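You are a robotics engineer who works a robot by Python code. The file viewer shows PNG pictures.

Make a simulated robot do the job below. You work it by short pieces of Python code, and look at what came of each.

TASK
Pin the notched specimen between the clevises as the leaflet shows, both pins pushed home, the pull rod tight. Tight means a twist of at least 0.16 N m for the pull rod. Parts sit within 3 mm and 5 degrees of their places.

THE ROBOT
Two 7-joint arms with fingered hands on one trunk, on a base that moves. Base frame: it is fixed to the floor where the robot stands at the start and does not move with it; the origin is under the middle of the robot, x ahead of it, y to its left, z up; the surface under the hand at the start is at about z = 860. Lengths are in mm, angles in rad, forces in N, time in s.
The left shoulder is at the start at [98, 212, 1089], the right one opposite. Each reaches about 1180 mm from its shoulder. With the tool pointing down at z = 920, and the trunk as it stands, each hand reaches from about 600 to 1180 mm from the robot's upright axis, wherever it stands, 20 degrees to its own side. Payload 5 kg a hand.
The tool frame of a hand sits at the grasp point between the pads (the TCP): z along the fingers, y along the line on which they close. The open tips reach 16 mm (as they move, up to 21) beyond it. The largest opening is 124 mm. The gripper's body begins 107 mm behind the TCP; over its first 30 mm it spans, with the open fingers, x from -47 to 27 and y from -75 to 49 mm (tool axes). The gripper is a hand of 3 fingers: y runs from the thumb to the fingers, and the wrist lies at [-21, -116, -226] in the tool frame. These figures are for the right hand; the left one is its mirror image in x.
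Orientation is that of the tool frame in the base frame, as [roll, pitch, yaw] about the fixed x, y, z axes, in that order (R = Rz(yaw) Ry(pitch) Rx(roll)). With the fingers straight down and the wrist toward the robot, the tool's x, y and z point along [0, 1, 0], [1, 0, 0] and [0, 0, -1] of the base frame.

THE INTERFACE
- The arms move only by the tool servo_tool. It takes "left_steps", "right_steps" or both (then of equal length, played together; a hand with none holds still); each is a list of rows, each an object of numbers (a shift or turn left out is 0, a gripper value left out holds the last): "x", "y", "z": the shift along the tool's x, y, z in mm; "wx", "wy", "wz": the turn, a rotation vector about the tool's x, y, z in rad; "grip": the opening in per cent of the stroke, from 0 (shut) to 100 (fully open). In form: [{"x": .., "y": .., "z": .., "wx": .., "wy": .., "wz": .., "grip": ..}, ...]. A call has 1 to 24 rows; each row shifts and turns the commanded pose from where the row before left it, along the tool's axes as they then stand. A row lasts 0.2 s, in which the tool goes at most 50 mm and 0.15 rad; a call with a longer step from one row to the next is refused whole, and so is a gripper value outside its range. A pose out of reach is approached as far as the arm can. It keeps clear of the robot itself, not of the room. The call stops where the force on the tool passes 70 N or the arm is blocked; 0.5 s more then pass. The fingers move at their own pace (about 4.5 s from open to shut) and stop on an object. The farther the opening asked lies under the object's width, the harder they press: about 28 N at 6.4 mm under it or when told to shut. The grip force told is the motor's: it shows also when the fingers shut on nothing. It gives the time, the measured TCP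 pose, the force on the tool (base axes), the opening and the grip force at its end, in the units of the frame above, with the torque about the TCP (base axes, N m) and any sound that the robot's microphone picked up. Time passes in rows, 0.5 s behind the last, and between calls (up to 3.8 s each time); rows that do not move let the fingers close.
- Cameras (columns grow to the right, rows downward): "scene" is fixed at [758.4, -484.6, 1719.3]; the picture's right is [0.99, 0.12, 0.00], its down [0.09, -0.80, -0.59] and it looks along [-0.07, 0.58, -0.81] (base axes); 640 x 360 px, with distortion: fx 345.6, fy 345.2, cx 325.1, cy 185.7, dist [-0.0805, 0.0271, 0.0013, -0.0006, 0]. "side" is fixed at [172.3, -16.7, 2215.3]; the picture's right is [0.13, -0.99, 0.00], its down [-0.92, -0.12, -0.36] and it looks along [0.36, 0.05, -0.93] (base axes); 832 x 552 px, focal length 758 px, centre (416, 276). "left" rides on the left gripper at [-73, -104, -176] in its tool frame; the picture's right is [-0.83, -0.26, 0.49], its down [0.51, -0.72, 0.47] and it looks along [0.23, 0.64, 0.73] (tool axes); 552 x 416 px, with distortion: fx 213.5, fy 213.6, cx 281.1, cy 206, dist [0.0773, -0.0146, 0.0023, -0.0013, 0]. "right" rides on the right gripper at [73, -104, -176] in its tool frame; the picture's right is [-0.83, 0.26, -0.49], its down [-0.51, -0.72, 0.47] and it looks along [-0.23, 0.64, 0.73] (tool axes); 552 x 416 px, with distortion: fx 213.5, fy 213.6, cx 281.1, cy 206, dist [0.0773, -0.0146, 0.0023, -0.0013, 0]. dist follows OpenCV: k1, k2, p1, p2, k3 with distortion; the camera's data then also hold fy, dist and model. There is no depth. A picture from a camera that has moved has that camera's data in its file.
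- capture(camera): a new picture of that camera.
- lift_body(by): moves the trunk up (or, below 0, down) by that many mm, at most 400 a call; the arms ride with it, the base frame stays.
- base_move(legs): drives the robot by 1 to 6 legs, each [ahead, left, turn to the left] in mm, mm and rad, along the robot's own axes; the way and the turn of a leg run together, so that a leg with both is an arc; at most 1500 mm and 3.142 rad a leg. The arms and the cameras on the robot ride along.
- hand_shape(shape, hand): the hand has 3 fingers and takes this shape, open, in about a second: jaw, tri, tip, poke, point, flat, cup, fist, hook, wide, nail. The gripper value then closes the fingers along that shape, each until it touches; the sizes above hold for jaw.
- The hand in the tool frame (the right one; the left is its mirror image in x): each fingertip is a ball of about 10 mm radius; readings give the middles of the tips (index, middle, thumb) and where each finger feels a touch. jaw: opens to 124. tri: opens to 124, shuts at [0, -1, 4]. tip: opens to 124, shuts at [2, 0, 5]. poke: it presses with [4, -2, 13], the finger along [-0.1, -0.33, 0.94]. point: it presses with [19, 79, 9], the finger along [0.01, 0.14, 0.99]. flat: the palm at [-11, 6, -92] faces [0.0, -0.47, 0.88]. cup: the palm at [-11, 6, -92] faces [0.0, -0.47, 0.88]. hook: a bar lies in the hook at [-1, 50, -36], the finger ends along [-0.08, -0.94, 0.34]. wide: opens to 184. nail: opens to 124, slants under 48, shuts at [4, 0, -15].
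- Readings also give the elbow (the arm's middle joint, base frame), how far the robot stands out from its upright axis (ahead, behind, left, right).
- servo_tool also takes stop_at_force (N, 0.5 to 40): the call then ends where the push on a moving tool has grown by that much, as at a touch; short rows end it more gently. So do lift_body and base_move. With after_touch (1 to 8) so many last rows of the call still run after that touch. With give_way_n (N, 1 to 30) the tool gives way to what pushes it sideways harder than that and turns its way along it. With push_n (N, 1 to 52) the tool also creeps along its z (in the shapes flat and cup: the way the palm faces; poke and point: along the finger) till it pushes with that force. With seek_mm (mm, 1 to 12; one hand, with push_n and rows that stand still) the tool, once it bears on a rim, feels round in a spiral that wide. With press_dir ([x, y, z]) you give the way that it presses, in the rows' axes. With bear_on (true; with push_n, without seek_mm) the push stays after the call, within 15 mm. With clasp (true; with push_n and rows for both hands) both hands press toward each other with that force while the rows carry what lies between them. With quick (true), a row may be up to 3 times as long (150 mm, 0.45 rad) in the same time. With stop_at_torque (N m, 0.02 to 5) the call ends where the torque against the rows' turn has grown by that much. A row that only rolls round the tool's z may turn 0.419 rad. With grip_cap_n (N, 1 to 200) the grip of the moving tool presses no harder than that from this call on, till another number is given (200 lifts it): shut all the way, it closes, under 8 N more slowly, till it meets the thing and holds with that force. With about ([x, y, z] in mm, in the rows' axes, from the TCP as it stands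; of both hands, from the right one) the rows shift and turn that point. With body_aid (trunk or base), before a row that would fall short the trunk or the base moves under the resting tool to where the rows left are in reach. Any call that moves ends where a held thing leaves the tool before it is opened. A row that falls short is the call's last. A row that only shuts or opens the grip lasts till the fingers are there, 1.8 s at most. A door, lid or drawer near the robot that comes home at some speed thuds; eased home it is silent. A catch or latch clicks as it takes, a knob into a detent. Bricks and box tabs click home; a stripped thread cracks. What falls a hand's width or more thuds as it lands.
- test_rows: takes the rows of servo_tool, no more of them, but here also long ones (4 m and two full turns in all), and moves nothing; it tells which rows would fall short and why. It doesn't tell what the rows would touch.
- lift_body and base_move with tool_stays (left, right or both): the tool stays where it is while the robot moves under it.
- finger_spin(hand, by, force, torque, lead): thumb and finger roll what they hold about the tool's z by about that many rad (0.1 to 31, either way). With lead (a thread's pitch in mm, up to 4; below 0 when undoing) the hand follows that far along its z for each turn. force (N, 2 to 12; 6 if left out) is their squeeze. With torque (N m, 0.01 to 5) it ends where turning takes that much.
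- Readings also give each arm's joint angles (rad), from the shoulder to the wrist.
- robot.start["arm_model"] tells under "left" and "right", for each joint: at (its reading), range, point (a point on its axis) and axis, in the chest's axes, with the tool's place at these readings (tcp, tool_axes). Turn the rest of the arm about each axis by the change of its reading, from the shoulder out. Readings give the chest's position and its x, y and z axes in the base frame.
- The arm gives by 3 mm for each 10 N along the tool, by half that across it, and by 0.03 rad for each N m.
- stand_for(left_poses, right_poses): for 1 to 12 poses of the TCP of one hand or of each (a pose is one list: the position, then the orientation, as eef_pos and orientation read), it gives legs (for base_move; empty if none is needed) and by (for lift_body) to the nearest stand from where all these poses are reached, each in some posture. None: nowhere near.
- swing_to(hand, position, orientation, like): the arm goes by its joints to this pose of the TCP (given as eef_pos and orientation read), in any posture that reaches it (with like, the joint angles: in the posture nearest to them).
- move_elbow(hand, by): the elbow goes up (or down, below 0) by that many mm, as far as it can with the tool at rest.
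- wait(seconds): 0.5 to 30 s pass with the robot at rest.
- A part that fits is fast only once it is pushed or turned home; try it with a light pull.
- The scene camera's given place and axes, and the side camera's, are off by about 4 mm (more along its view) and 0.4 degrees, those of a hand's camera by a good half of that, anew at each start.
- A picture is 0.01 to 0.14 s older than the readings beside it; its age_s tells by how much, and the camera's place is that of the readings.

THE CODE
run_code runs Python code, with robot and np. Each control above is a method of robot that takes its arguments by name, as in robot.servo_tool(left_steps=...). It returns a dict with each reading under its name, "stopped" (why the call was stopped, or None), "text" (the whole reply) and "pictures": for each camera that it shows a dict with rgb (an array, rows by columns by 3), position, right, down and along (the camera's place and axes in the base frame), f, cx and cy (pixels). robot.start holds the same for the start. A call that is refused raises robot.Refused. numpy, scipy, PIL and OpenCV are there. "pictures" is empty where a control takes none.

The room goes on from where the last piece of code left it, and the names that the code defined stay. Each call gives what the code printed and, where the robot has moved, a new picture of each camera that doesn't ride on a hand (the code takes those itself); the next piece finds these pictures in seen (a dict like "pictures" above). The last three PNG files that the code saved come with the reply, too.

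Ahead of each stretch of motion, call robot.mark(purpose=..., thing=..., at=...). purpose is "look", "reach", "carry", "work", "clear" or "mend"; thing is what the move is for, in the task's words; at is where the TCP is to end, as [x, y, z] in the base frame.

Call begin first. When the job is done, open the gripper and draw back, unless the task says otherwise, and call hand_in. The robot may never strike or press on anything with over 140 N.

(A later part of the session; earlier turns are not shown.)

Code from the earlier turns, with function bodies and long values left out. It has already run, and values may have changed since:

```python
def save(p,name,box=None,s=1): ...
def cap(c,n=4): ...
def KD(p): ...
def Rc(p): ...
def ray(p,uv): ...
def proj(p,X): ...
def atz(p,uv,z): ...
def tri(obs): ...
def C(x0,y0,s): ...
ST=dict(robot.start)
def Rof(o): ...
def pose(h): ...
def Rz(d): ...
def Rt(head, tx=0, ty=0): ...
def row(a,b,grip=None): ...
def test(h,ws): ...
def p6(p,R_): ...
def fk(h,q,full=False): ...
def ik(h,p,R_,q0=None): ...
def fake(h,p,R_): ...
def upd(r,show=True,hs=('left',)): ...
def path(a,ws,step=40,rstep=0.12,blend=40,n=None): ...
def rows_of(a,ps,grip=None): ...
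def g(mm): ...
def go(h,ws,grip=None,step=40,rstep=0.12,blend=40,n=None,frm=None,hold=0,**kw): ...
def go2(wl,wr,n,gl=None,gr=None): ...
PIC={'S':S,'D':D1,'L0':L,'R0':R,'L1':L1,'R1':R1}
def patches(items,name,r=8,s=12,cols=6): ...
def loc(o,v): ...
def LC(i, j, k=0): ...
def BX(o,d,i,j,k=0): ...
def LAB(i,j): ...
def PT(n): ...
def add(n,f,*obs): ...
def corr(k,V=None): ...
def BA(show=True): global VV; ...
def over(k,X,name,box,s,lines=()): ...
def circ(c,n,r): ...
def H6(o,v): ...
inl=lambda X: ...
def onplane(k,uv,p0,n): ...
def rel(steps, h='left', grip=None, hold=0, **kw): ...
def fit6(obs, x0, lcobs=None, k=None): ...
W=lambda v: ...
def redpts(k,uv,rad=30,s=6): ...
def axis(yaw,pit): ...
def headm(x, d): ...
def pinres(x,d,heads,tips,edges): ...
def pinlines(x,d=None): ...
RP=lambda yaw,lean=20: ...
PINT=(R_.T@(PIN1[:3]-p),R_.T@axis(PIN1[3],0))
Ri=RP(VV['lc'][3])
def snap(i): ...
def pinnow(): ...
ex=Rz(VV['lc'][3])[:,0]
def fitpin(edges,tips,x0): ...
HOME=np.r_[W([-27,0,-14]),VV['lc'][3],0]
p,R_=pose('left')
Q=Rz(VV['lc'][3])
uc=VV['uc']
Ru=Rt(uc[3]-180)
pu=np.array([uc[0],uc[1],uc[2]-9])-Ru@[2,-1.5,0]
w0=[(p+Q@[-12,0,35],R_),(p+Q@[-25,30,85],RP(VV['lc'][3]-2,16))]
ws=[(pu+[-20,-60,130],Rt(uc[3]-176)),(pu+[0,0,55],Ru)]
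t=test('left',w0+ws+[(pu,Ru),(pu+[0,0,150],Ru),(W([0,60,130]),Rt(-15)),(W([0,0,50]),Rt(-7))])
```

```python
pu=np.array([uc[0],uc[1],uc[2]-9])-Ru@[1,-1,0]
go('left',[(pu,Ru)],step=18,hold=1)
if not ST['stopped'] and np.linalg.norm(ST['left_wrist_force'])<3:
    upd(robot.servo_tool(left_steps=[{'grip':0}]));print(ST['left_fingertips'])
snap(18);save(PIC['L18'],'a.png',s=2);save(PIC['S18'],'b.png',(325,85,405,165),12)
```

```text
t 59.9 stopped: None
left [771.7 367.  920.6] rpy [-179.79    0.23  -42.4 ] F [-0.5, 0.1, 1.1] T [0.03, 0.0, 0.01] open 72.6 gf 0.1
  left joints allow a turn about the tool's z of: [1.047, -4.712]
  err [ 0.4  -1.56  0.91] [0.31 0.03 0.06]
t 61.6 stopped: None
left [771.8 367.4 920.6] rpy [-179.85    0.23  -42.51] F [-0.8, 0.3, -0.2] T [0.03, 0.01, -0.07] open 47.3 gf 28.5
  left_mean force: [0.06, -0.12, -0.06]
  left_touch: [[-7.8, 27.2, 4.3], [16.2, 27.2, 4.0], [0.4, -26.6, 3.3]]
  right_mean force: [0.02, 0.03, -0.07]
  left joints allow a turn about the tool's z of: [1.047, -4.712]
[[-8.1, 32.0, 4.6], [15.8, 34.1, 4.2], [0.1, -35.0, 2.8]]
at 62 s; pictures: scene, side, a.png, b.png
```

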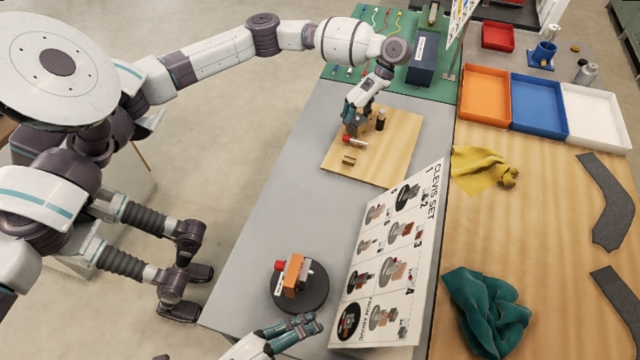

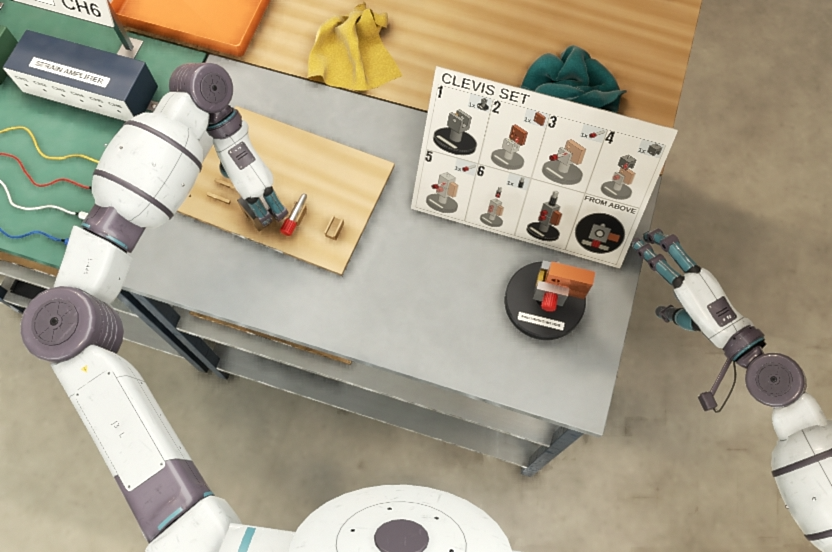

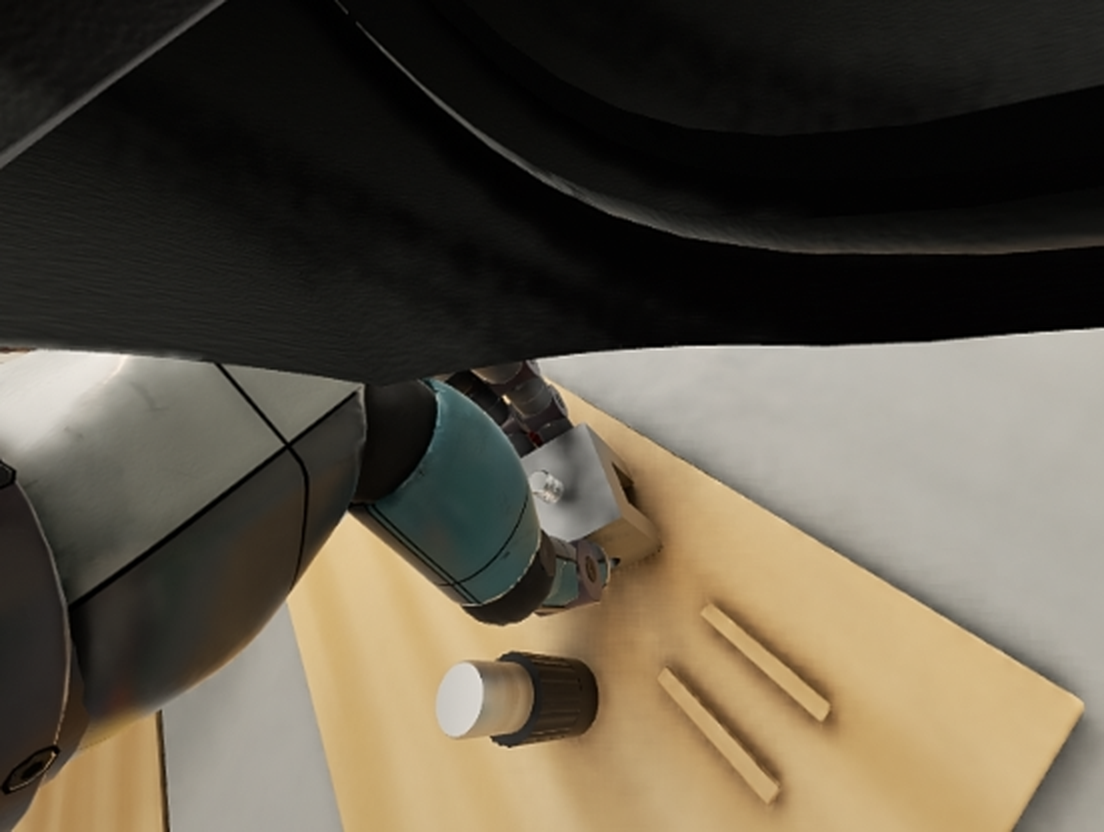

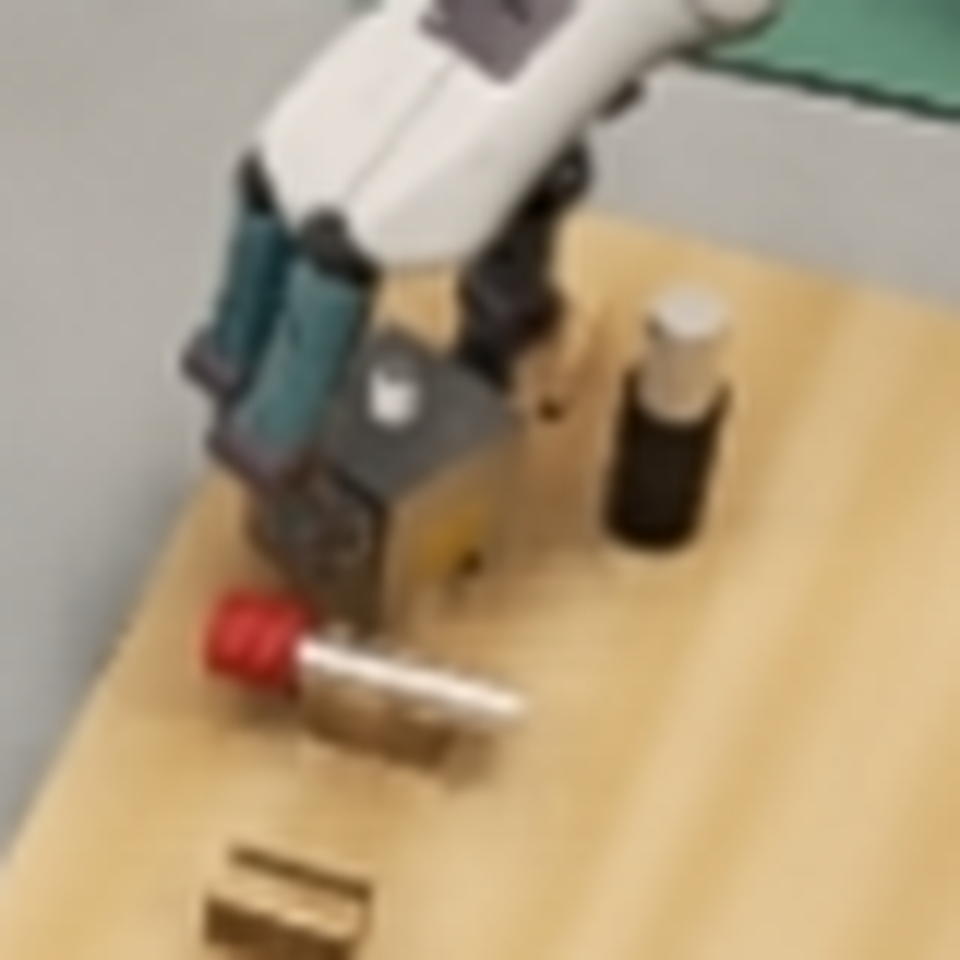

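```python
p,R_=pose('left');ut=R_.T@(VV['uc'][:3]-p);print(ut)
Rp=Rt(VV['lc'][3]);hov=W([0,1.5,38.4+54+12])-Rp@ut
ws=[(p+[0,0,120],R_),(hov+[8,60,28],Rp),(hov+[0,0,20],Rp),(hov,Rp)]
t=test('left',ws)
if 'every row' in t['text']:
    robot.mark(purpose='carry',thing='upper clevis',at=list(W([0,0,58.8])-Rp@ut))
    go('left',ws,step=38,rstep=.125,blend=55)
    upd(robot.wait(seconds=.5));print(ST['left_fingertips'])
    snap(19);save(PIC['L19'],'a.png',(255,200,375,330),9);save(PIC['R19'],'b.png',(130,70,255,200),9);save(PIC['S19'],'c.png',(255,235,325,310),14)
```

```text
[-0.19 -1.54 -8.08]
every row is in reach
left fingertips at the last pose, as now bent (base frame): [[703.0, -203.0, 1084.0], [707.0, -179.0, 1085.0], [637.0, -187.0, 1086.0]]
t 66.9 stopped: None
left [ 671.6 -191.9 1089.7] rpy [179.97   0.52  83.02] F [-0.9, 0.2, -8.0] T [0.0, -0.04, -0.02] open 44.2 gf 28.1
  left_touch: [[-8.0, 25.9, 4.5], [14.8, 26.6, 5.7], [-1.0, -27.6, 4.0]]
  left joints allow a turn about the tool's z of: [3.665, -2.094]
  err [3.06 0.02 2.4 ] [-0.52  0.03  0.15]
t 67.4 stopped: None
left [ 671.8 -191.7 1089.6] rpy [-179.97    0.52   83.02] F [0.4, 0.0, -8.0] T [-0.04, 0.0, 0.04] open 44.2 gf 28.0
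  left_mean force: [0.49, -0.26, -8.89]
  left_touch: [[-7.6, 26.8, 5.2], [15.2, 26.3, 4.9], [-1.1, -26.9, 3.6]]
  right_mean force: [0.0, -0.04, 0.06]
[[-7.6, 32.1, 5.6], [15.2, 33.0, 4.1], [-1.0, -35.5, 4.9]]
at 67 s; pictures: scene, side, a.png, b.png, c.png
```

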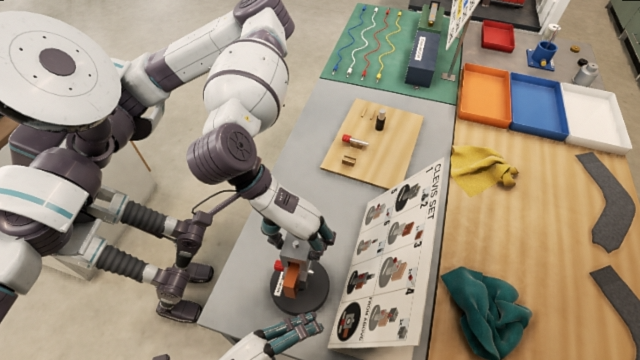

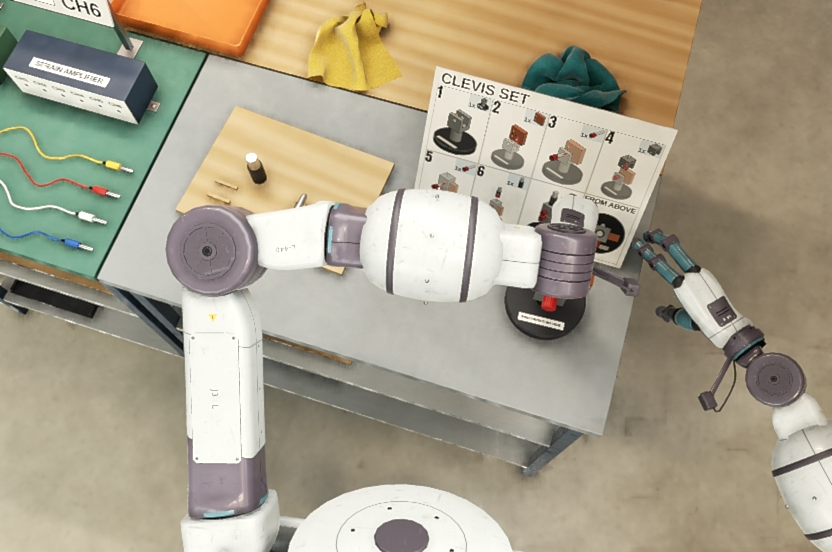

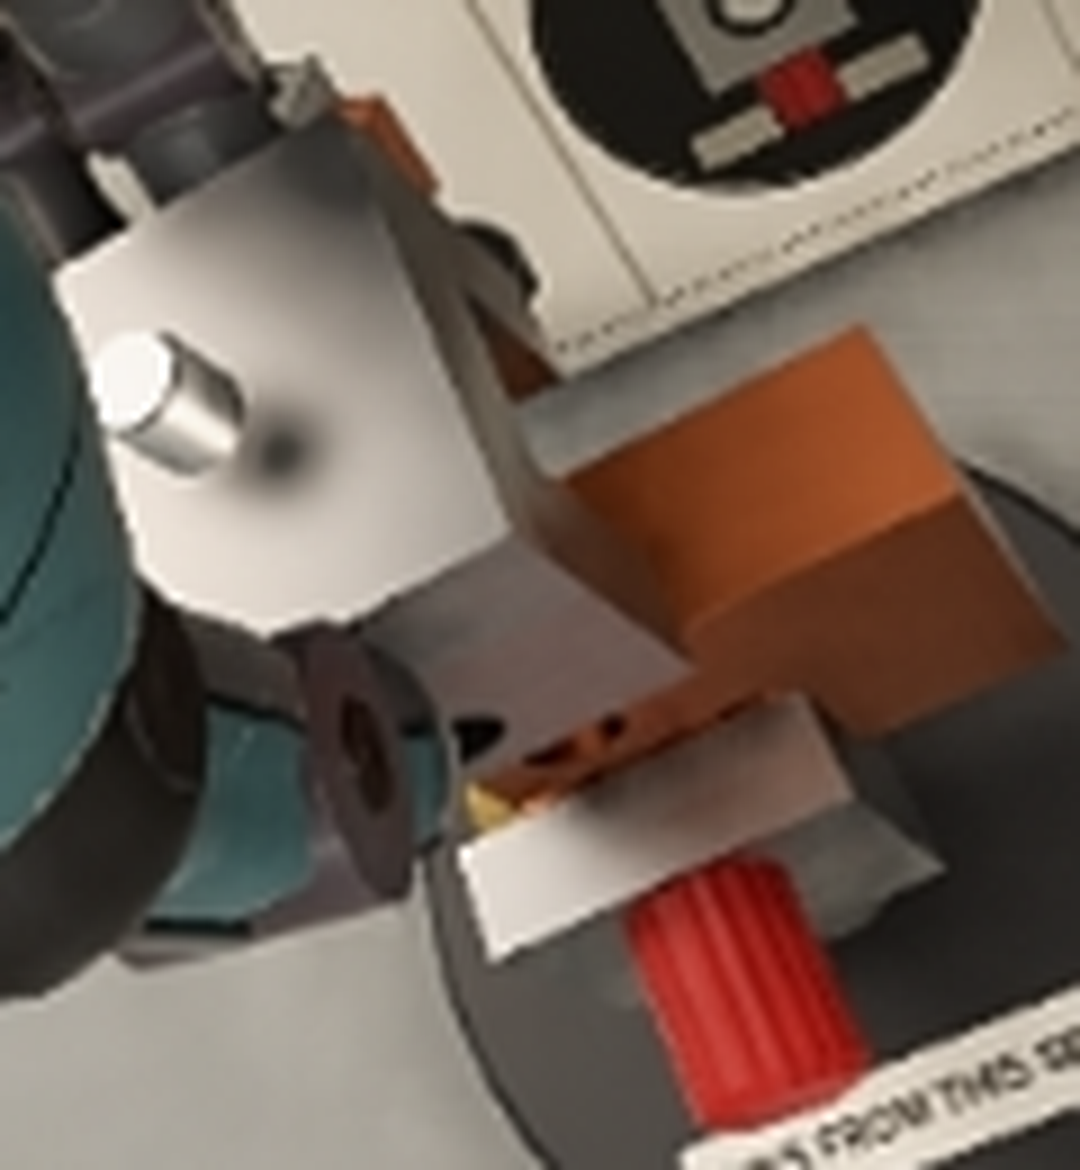

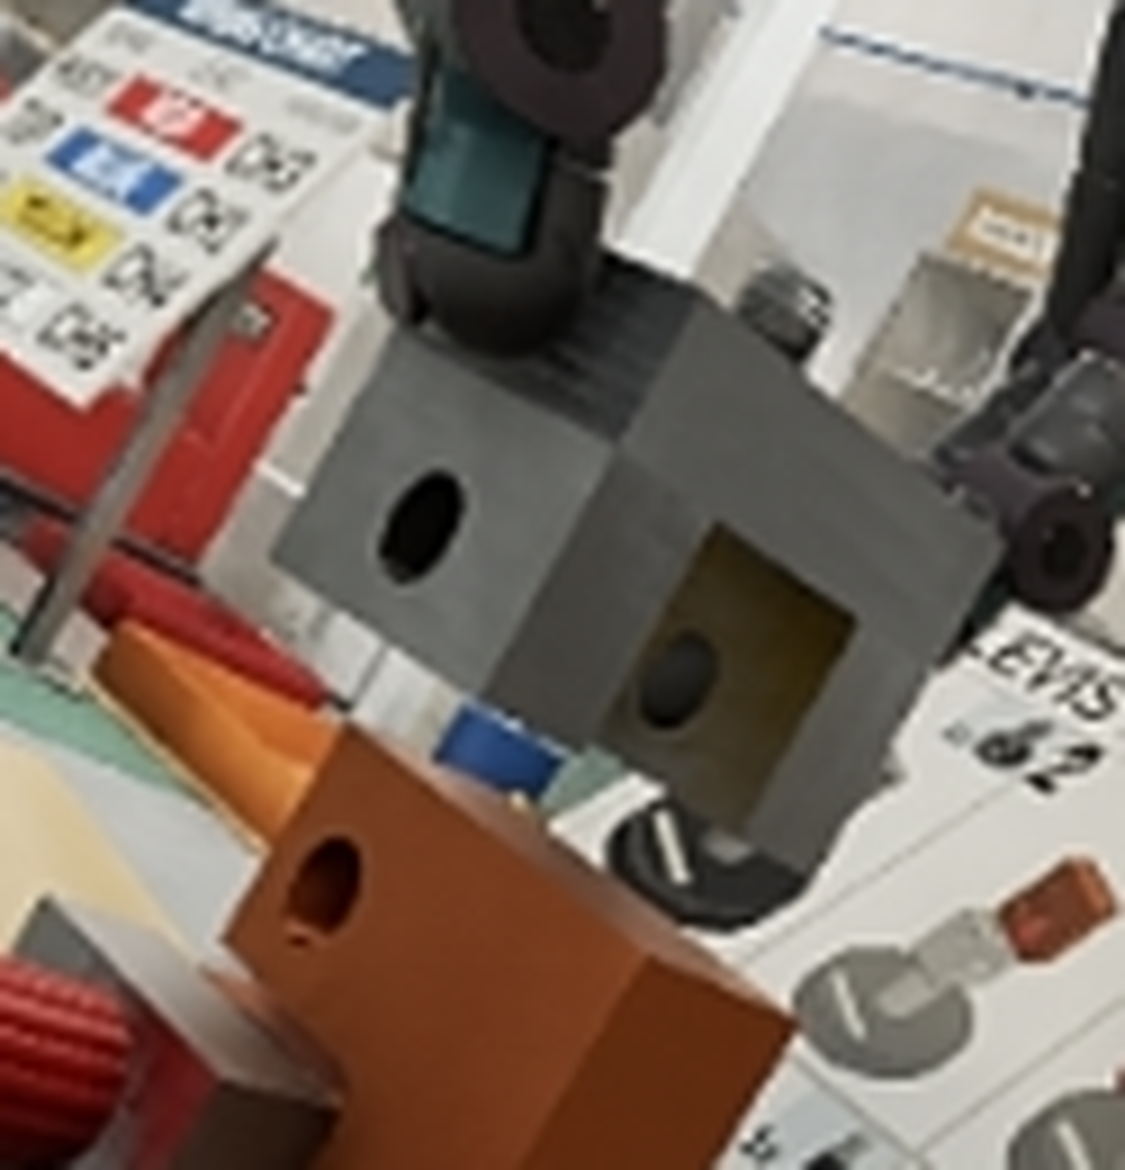

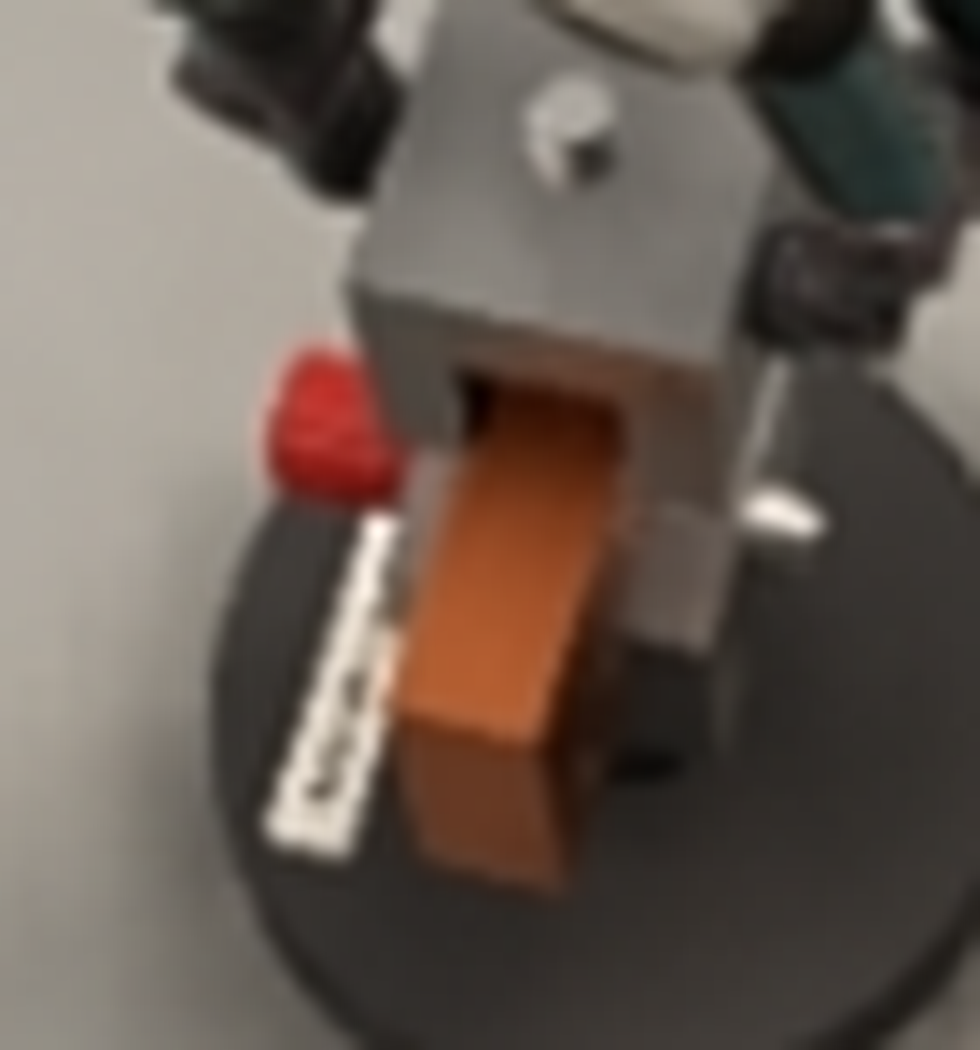

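```python
la=C(255,200,9);ra=C(130,70,9);s_=C(255,235,14)
FS=fit6([([-12,-37.5,0],[('L19',la(958,490)),('R2',ra(647,956)),('S',s_(391,713))]),([12,-37.5,0],[('L19',la(863,317)),('R2',ra(802,1019)),('S',s_(543,745))]),([-12,-37.5,-72],[('L19',la(1073,649)),('S',s_(566,897))]),([-12,37.5,0],[('R2',ra(345,722))]),([-12,22.5,-19.5],[('R2',ra(323,892))])],np.r_[W([0,-22.5,38.4]),0,0,0],
 [(LC(-2,1),la(494,966)),(LC(-1,1),la(455,846)),(LC(-2,-1),la(858,795)),(LC(-1,-1),la(799,686)),(LC(-2,-1,1),la(948,870)),(LAB(1,1),la(675,1150))],'L19')
print(FS([0,37.5,0]),FS([0,-4.5,0]),FS([-12,22.5,-19.5]))
UO=[([-27,-27,0],[('L19',la(512,530)),('R2',ra(702,291)),('S',s_(347,282))]),([27,-27,0],[('L19',la(334,107)),('R2',ra(1002,541)),('S',s_(718,365))]),([27,27,0],[('L19',la(52,273))]),([-27,-27,-54],[('L19',la(699,673)),('R2',ra(476,699))]),([-27,27,-54],[('R2',ra(269,556))]),([27,-27,-54],[('R2',ra(812,877))]),([-27,0,-40],[('R2',ra(421,527))]),([12.6,0,-40],[('R2',ra(679,681))]),([-12.6,-27,-20.4],[('R2',ra(717,520))]),([12.6,-27,-20.4],[('R2',ra(860,619))]),([12.6,-27,-54],[('R2',ra(739,838))])]
FU=fit6(UO,np.r_[W([0,0,105]),0,0,0]);print(FU([0,15,-54]),FU([0,-27,-54]))
print(inl(tri([(corr('L19'),la(131,381)),(corr('R2'),ra(796,287)),(corr('S'),s_(572,108))])[0]),inl(pose('left')[0]))
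```

```text
pos [ -0.19 -21.89  38.6 ] rot [-0.33 -0.13  0.44] rms 1.649715691053885 max 9.884046082213333
[-0.48 15.61 38.39] [ -0.16 -26.39  38.63] [-12.32   0.41  18.95]
pos [  4.08   3.1  105.94] rot [-0.74  0.02  0.19] rms 2.2173774990804063 max 10.84137581946226
[ 4.02 17.39 51.75] [  4.16 -24.6   52.3 ]
[  3.7    3.68 118.79] [ 4.74  2.31 98.62]
at 67 s; pictures: none, as the robot has not moved
```

```python
SO=[([-12,-37.5,0],[('L19',la(958,490)),('R2',ra(647,956)),('S',s_(391,713))]),([12,-37.5,0],[('L19',la(863,317)),('R2',ra(802,1019)),('S',s_(543,745))]),([-12,-37.5,-72],[('L19',la(1073,649))]),([12,-37.5,-72],[('S',s_(566,897))]),([-12,37.5,0],[('R2',ra(345,722))]),([-12,22.5,-19.5],[('R2',ra(323,892))])]
FS=fit6(SO,np.r_[W([0,-22.5,38.4]),0,0,0],
 [(LC(-2,1),la(494,966)),(LC(-1,1),la(455,846)),(LC(-2,-1),la(858,795)),(LC(-1,-1),la(799,686)),(LC(-2,-1,1),la(948,870)),(LAB(1,1),la(675,1150))],'L19')
print(FS([0,37.5,0]),FS([0,-4.5,0]),FS([-12,22.5,-19.5]))
UO=[u for u in UO if u[0]!=[27,27,0]]
for Hh in (54,53,52,51):
    U=[([v[0],v[1],v[2]+(54-Hh if v[2]<0 else 0)],o) for v,o in UO]
    FU=fit6(U,np.r_[W([0,0,105]),0,0,0]);print(Hh,FU([0,15,-Hh]),FU([0,-27,-Hh]))
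```

```text
pos [ -0.16 -21.87  38.59] rot [-0.31  0.42  0.3 ] rms 0.3154008866895243 max 1.0291862859587013
[-0.36 15.63 38.39] [ -0.14 -26.37  38.62] [-12.42   0.46  19.06]
pos [  3.82   3.32 105.94] rot [-0.75 -0.2   0.74] rms 0.24279144598863528 max 0.6542691490032269
54 [ 3.82 17.62 51.75] [  4.36 -24.38  52.3 ]
pos [  3.98   3.51 105.04] rot [-1.16  0.06  0.75] rms 0.2808714447528214 max 0.7947952049253503
53 [ 3.73 17.44 51.75] [  4.28 -24.55  52.6 ]
pos [  4.21   3.68 104.1 ] rot [-1.43  0.32  0.77] rms 0.45025235904233557 max 1.5090636460751343
52 [ 3.72 17.38 51.74] [  4.29 -24.61  52.79]
pos [  4.43   3.86 103.11] rot [-1.67  0.56  0.81] rms 0.6573067969220827 max 2.244082338147706
51 [ 3.73 17.36 51.7 ] [  4.33 -24.62  52.93]
at 67 s; pictures: none, as the robot has not moved
```

```python
rel([(-2.5,-1,-4,.3,.1,-.3),(-1.4,-.4,-4.5,.15,.1,-.15),(-.25,0,-2)],stop_at_force=4,hold=1)
snap(20);save(PIC['L20'],'a.png',(255,200,375,330),9);save(PIC['R20'],'b.png',(130,70,255,200),9);save(PIC['S20'],'c.png',(255,235,325,310),14)
```

```text
t 69.2 stopped: None
left [ 666.5 -191.6 1079. ] rpy [-179.79    0.     82.56] F [0.0, -0.4, -9.2] T [-0.03, -0.02, -0.01] open 44.2 gf 28.3
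  left_touch: [[-7.9, 26.7, 5.0], [15.1, 25.7, 5.0], [-0.9, -28.2, 4.6]]
  left joints allow a turn about the tool's z of: [3.84, -2.094]
  local [-0.53  1.75 88.02] moved [ -5.27  -0.56 -10.6 ] Floc [ 0.05 -0.4  -9.2 ]
at 69 s; pictures: scene, side, a.png, b.png, c.png
```

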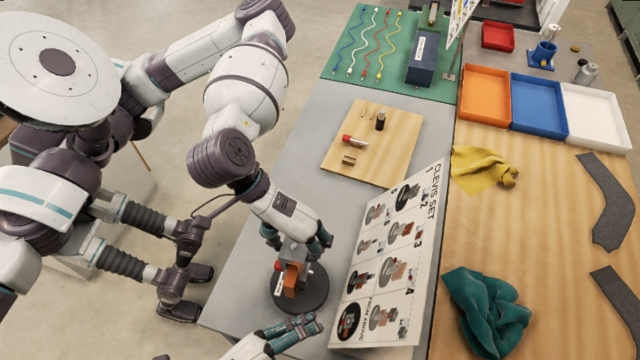

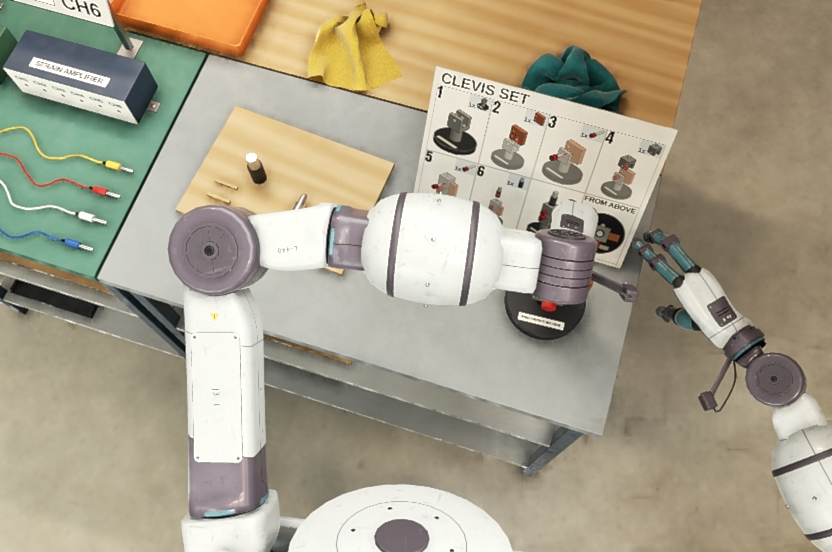

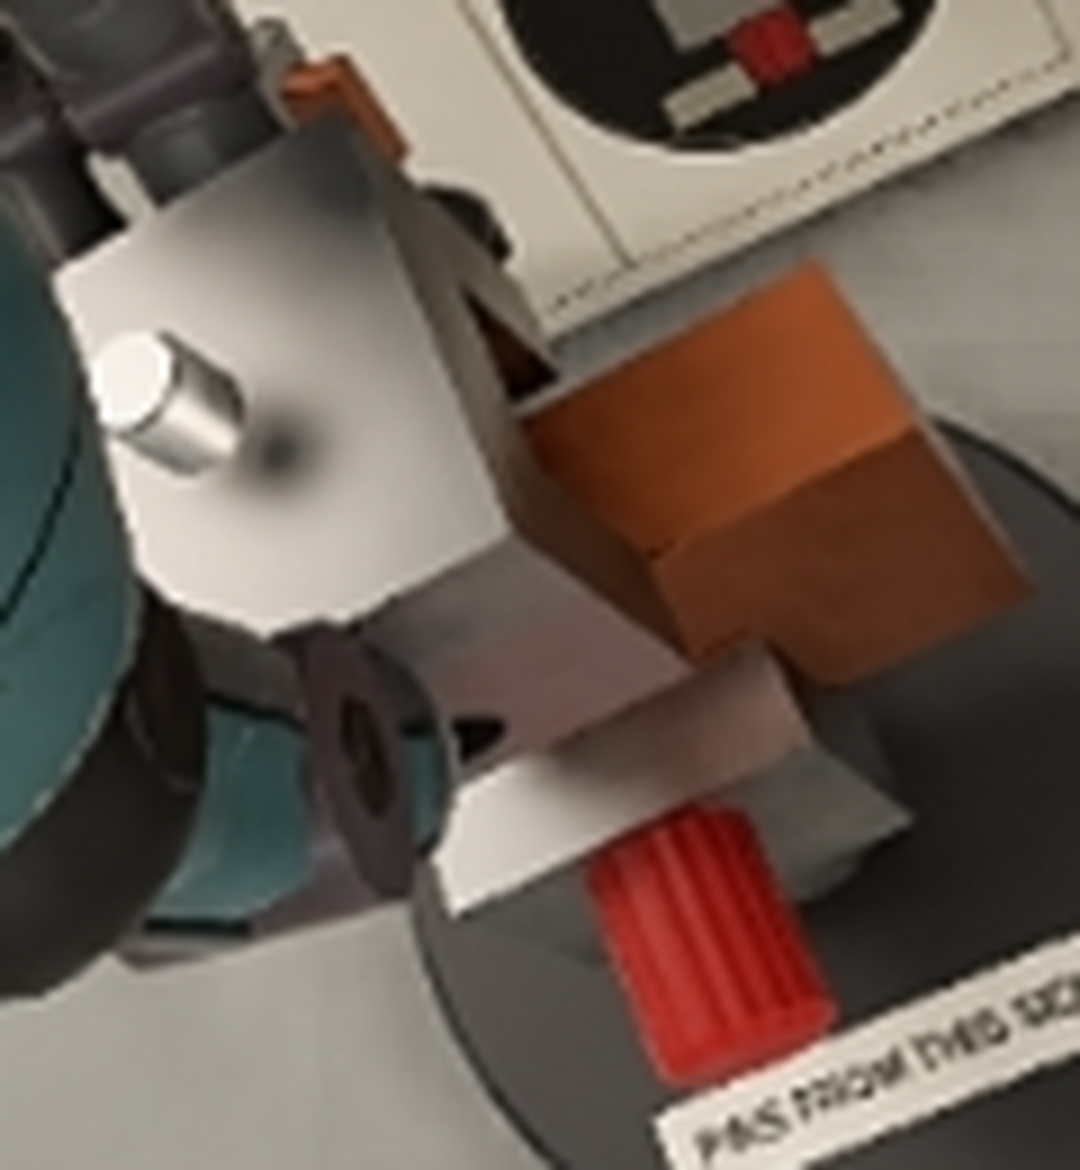

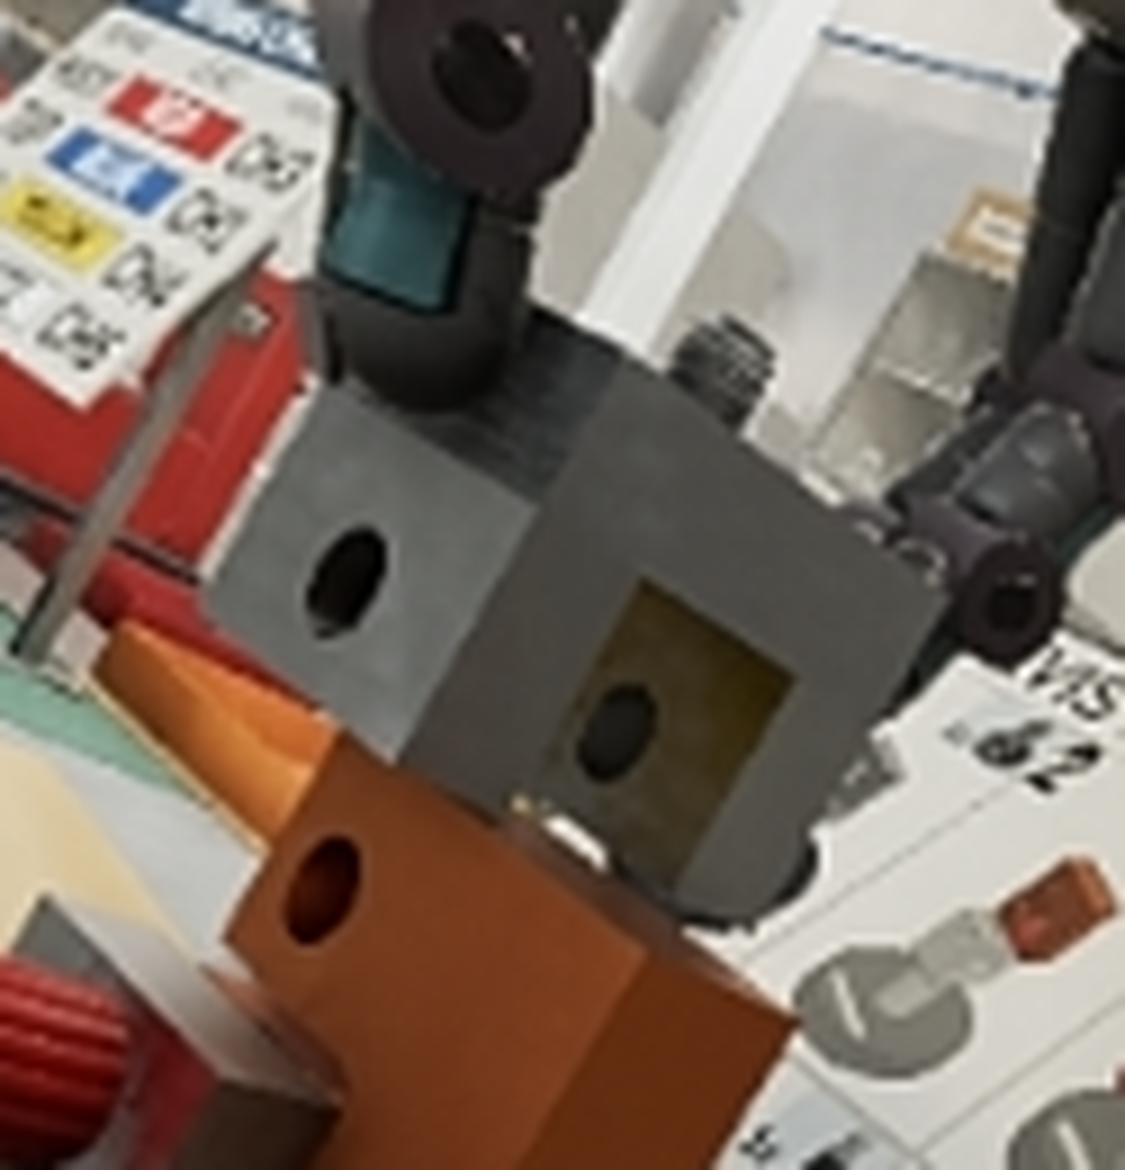

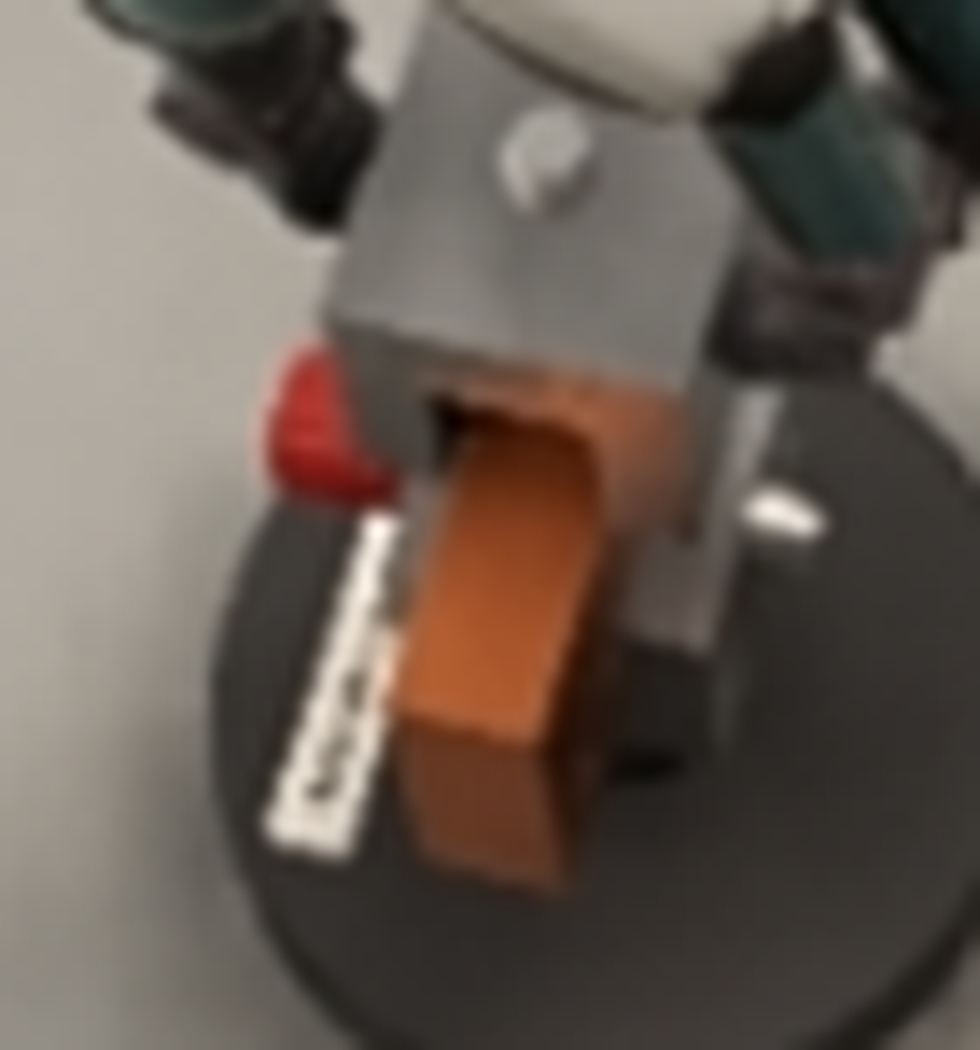

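```python
SO=[([-12,-37.5,0],[('L20',la(920,427)),('R2',ra(647,956)),('S',s_(391,713))]),([12,-37.5,0],[('L20',la(820,252)),('R2',ra(802,1019)),('S',s_(543,745))]),([-12,-37.5,-72],[('L20',la(1042,596))]),([12,-37.5,-72],[('S',s_(566,897))]),([-12,37.5,0],[('R2',ra(345,722))]),([-12,22.5,-19.5],[('R2',ra(323,890))])]
FS=fit6(SO,np.r_[W([0,-22.5,38.4]),0,0,0],
 [(LC(-2,1),la(450,920)),(LC(-2,-1),la(818,745)),(LC(-1,-1),la(760,631)),(LC(-2,-1,1),la(918,823)),(LAB(1,1),la(648,1114))],'L20')
print(FS([0,37.5,0]),FS([0,-4.5,0]),FS([-12,22.5,-19.5]))
UO=[([-27,-27,0],[('L20',la(512,530)),('R2',ra(631,351)),('S',s_(320,314))]),([27,-27,0],[('L20',la(334,107)),('R2',ra(944,595)),('S',s_(686,396))]),([-27,-27,-54],[('L20',la(699,673)),('R2',ra(394,764))]),([-27,27,-54],[('R2',ra(196,607))]),([-27,0,-40],[('R2',ra(347,581))]),([12.6,0,-40],[('R2',ra(615,732))]),([-12.6,-27,-20.4],[('R2',ra(645,579))]),([12.6,-27,-20.4],[('R2',ra(796,675)),('L20',la(461,290))]),([12.6,-27,-54],[('R2',ra(672,896)),('L20',la(561,381))])]
FU=fit6(UO,np.r_[W([0,0,95]),0,0,0]);print(FU([0,15,-54]),FU([0,-27,-54]))
```

```text
pos [ -0.66 -22.53  38.82] rot [-0.09  0.11  0.33] rms 0.37851938531422896 max 0.874918106206792
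[-0.87 14.97 38.76] [ -0.63 -27.03  38.83] [-12.82  -0.13  19.31]
pos [-0.69  2.11 95.4 ] rot [-0.06  0.08  0.58] rms 0.32878742392196963 max 1.4537537364838615
[-0.91 17.06 41.38] [ -0.49 -24.94  41.42]
at 69 s; pictures: none, as the robot has not moved
```

```python
rel([(.15,-.3,-1,0,0,-.15),(0,-.3,-1),(0,0,-1),(0,0,-1.5),(0,0,-2),(0,0,-3),(0,0,-4),(0,0,-5),(0,0,-5),(0,0,-4),(0,0,-4),(0,0,-3)],stop_at_force=4.5,hold=2);print(ST['left_fingertips'])
snap(21);save(PIC['L21'],'a.png',(255,200,375,330),8);save(PIC['R21'],'b.png',(115,100,240,230),9)
```

```text
t 72.2 stopped: None
left [ 666.7 -191.7 1043.3] rpy [-179.79    0.     82.56] F [0.0, 0.6, -8.7] T [0.01, -0.01, -0.01] open 44.0 gf 27.3
  left_mean force: [-0.47, 0.1, -9.07]
  left_touch: [[-8.9, 26.7, 5.5], [15.1, 25.6, 5.8], [-0.3, -28.5, 3.9]]
  right_mean force: [0.63, -0.04, 0.09]
  left joints allow a turn about the tool's z of: [3.84, -2.094]
  local [-0.32  1.67 52.32] moved [  0.21  -0.07 -35.7 ] Floc [-0.48  0.04 -9.07]
[[-7.5, 32.6, 5.3], [15.2, 33.0, 4.1], [-0.5, -35.1, 4.4]]
at 72 s; pictures: scene, side, a.png, b.png
```

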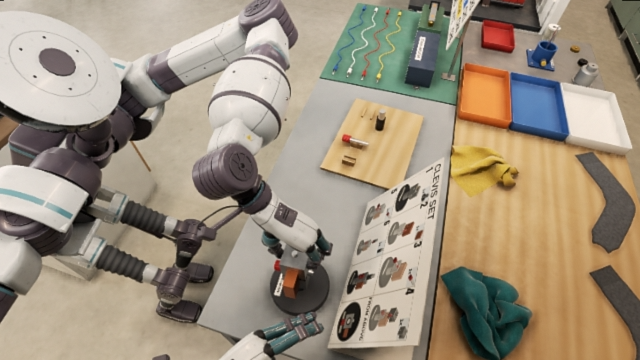

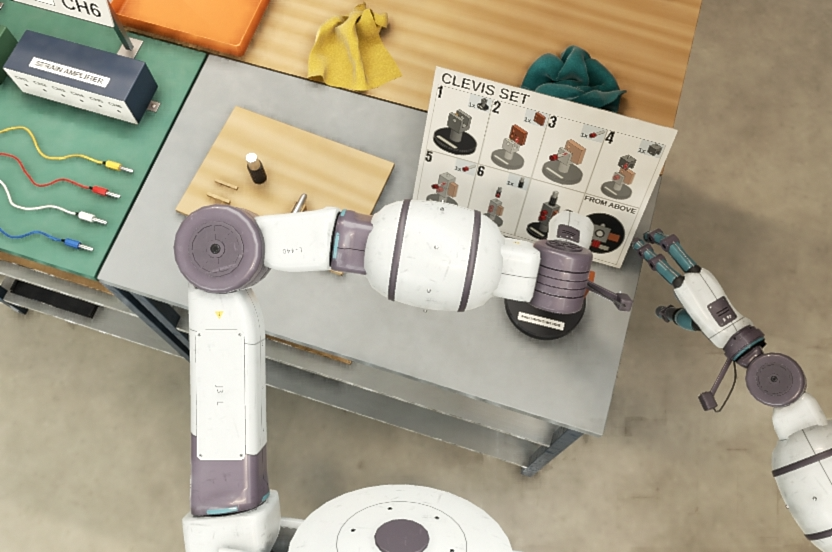

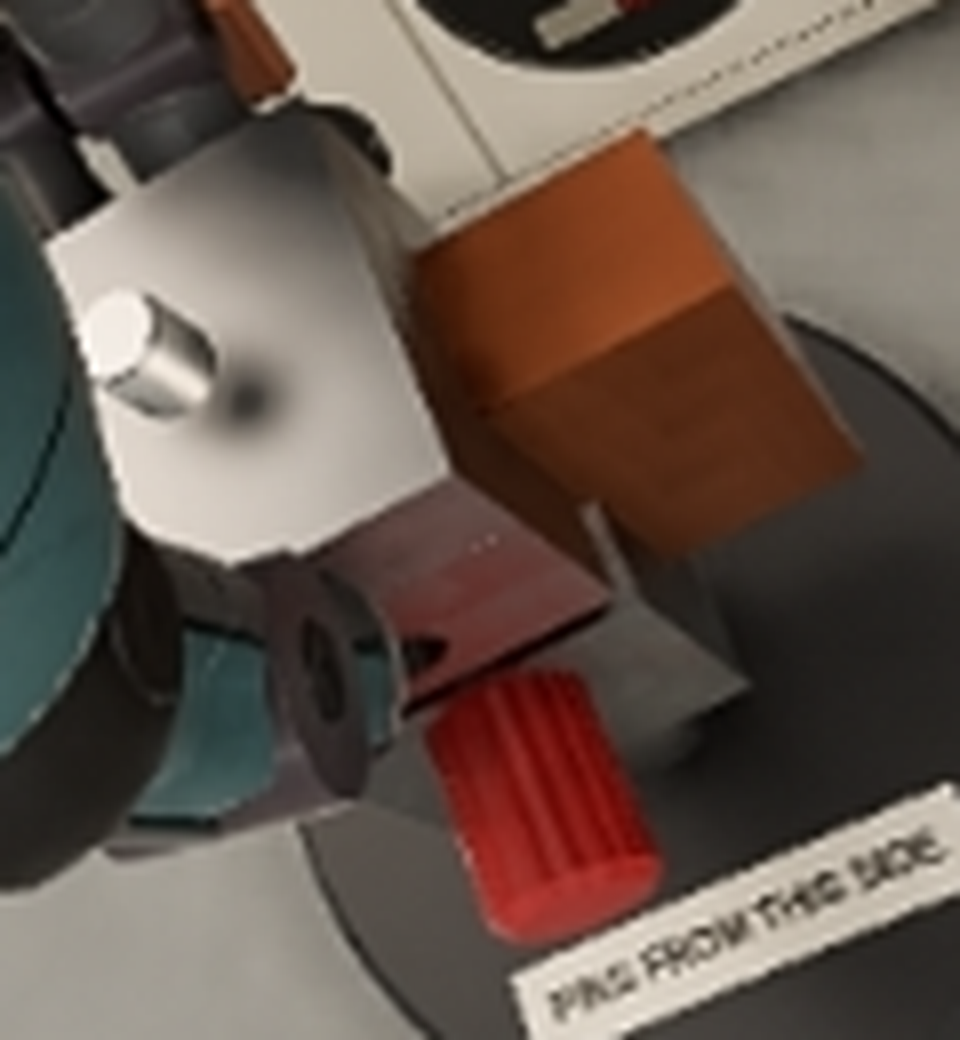

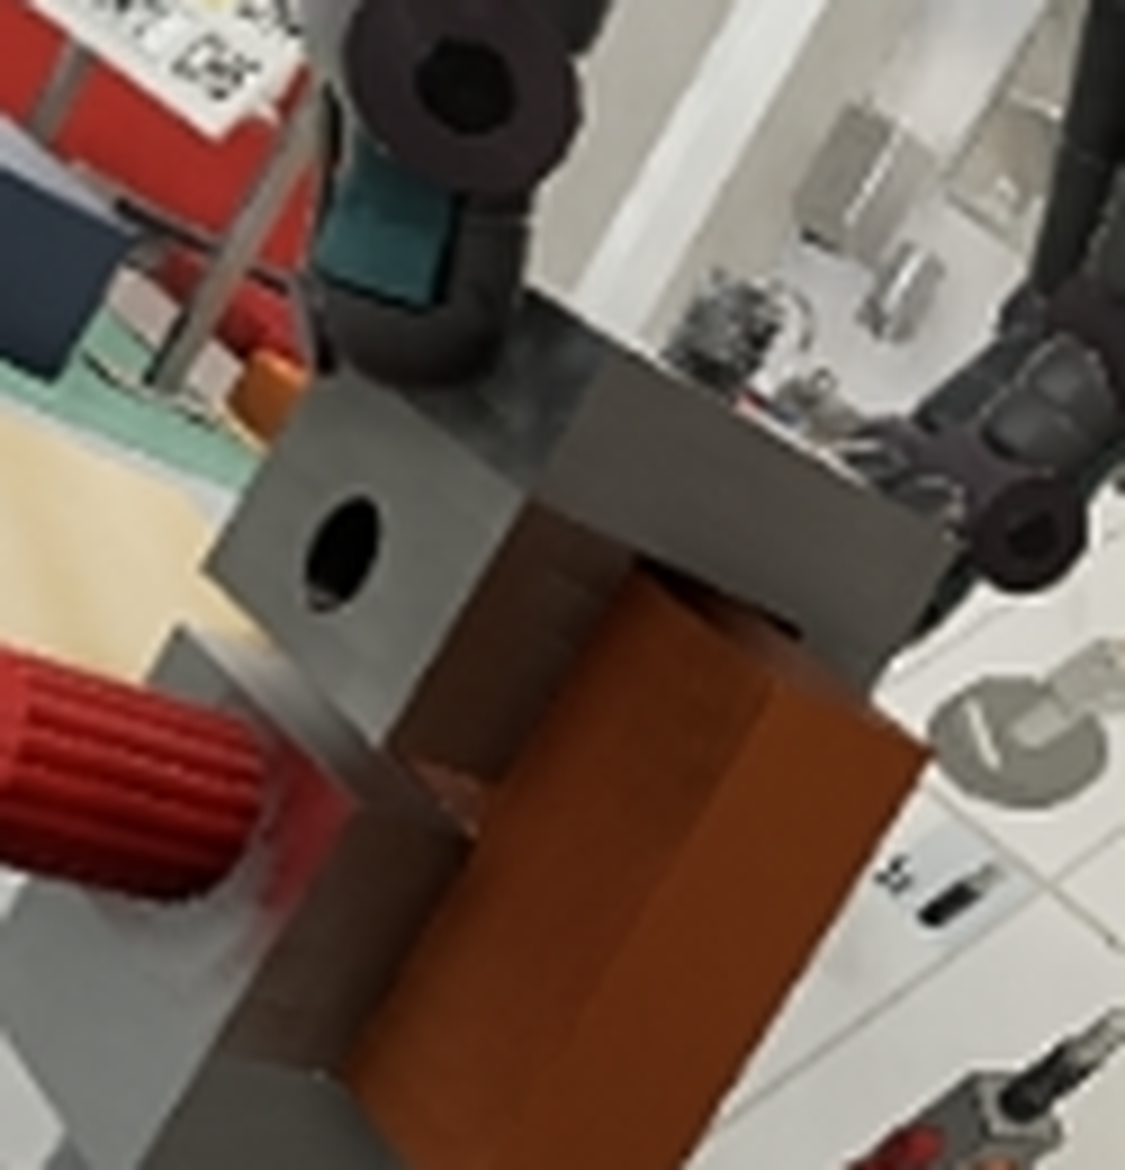

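```python
rb_=C(115,100,9)
print('hole',inl(onplane('R2',rb_(343,554),W([-27.4,0,0]),ex)))
rel([(0,-.7,-.8),(0,-.5,-.7)]+[(0,0,-.9)]*4,stop_at_force=11,hold=3)
snap(22);save(PIC['L22'],'a.png',(255,200,375,330),9);over('R22',[],'b.png',(115,100,240,230),9,[circ(W([-27.4,0.2,19.1]),ex,7.5)])
```

```text
hole [-27.4    2.06  21.46]
t 74.2 stopped: None
left [ 666.8 -194.5 1043.2] rpy [-179.91    0.     82.62] F [0.0, -0.5, -0.7] T [0.02, -0.02, -0.01] open 44.2 gf 28.5
  left_mean force: [-0.42, 0.31, -1.1]
  left_touch: [[-8.2, 26.0, 5.6], [14.6, 26.0, 4.7], [-0.2, -28.0, 3.6]]
  right_mean force: [-0.26, 0.12, 0.26]
  left joints allow a turn about the tool's z of: [3.84, -2.094]
  local [ 0.13 -1.09 52.22] moved [ 0.45 -2.77 -0.1 ] Floc [-0.46  0.26 -1.1 ]
at 74 s; pictures: scene, side, a.png, b.png
```

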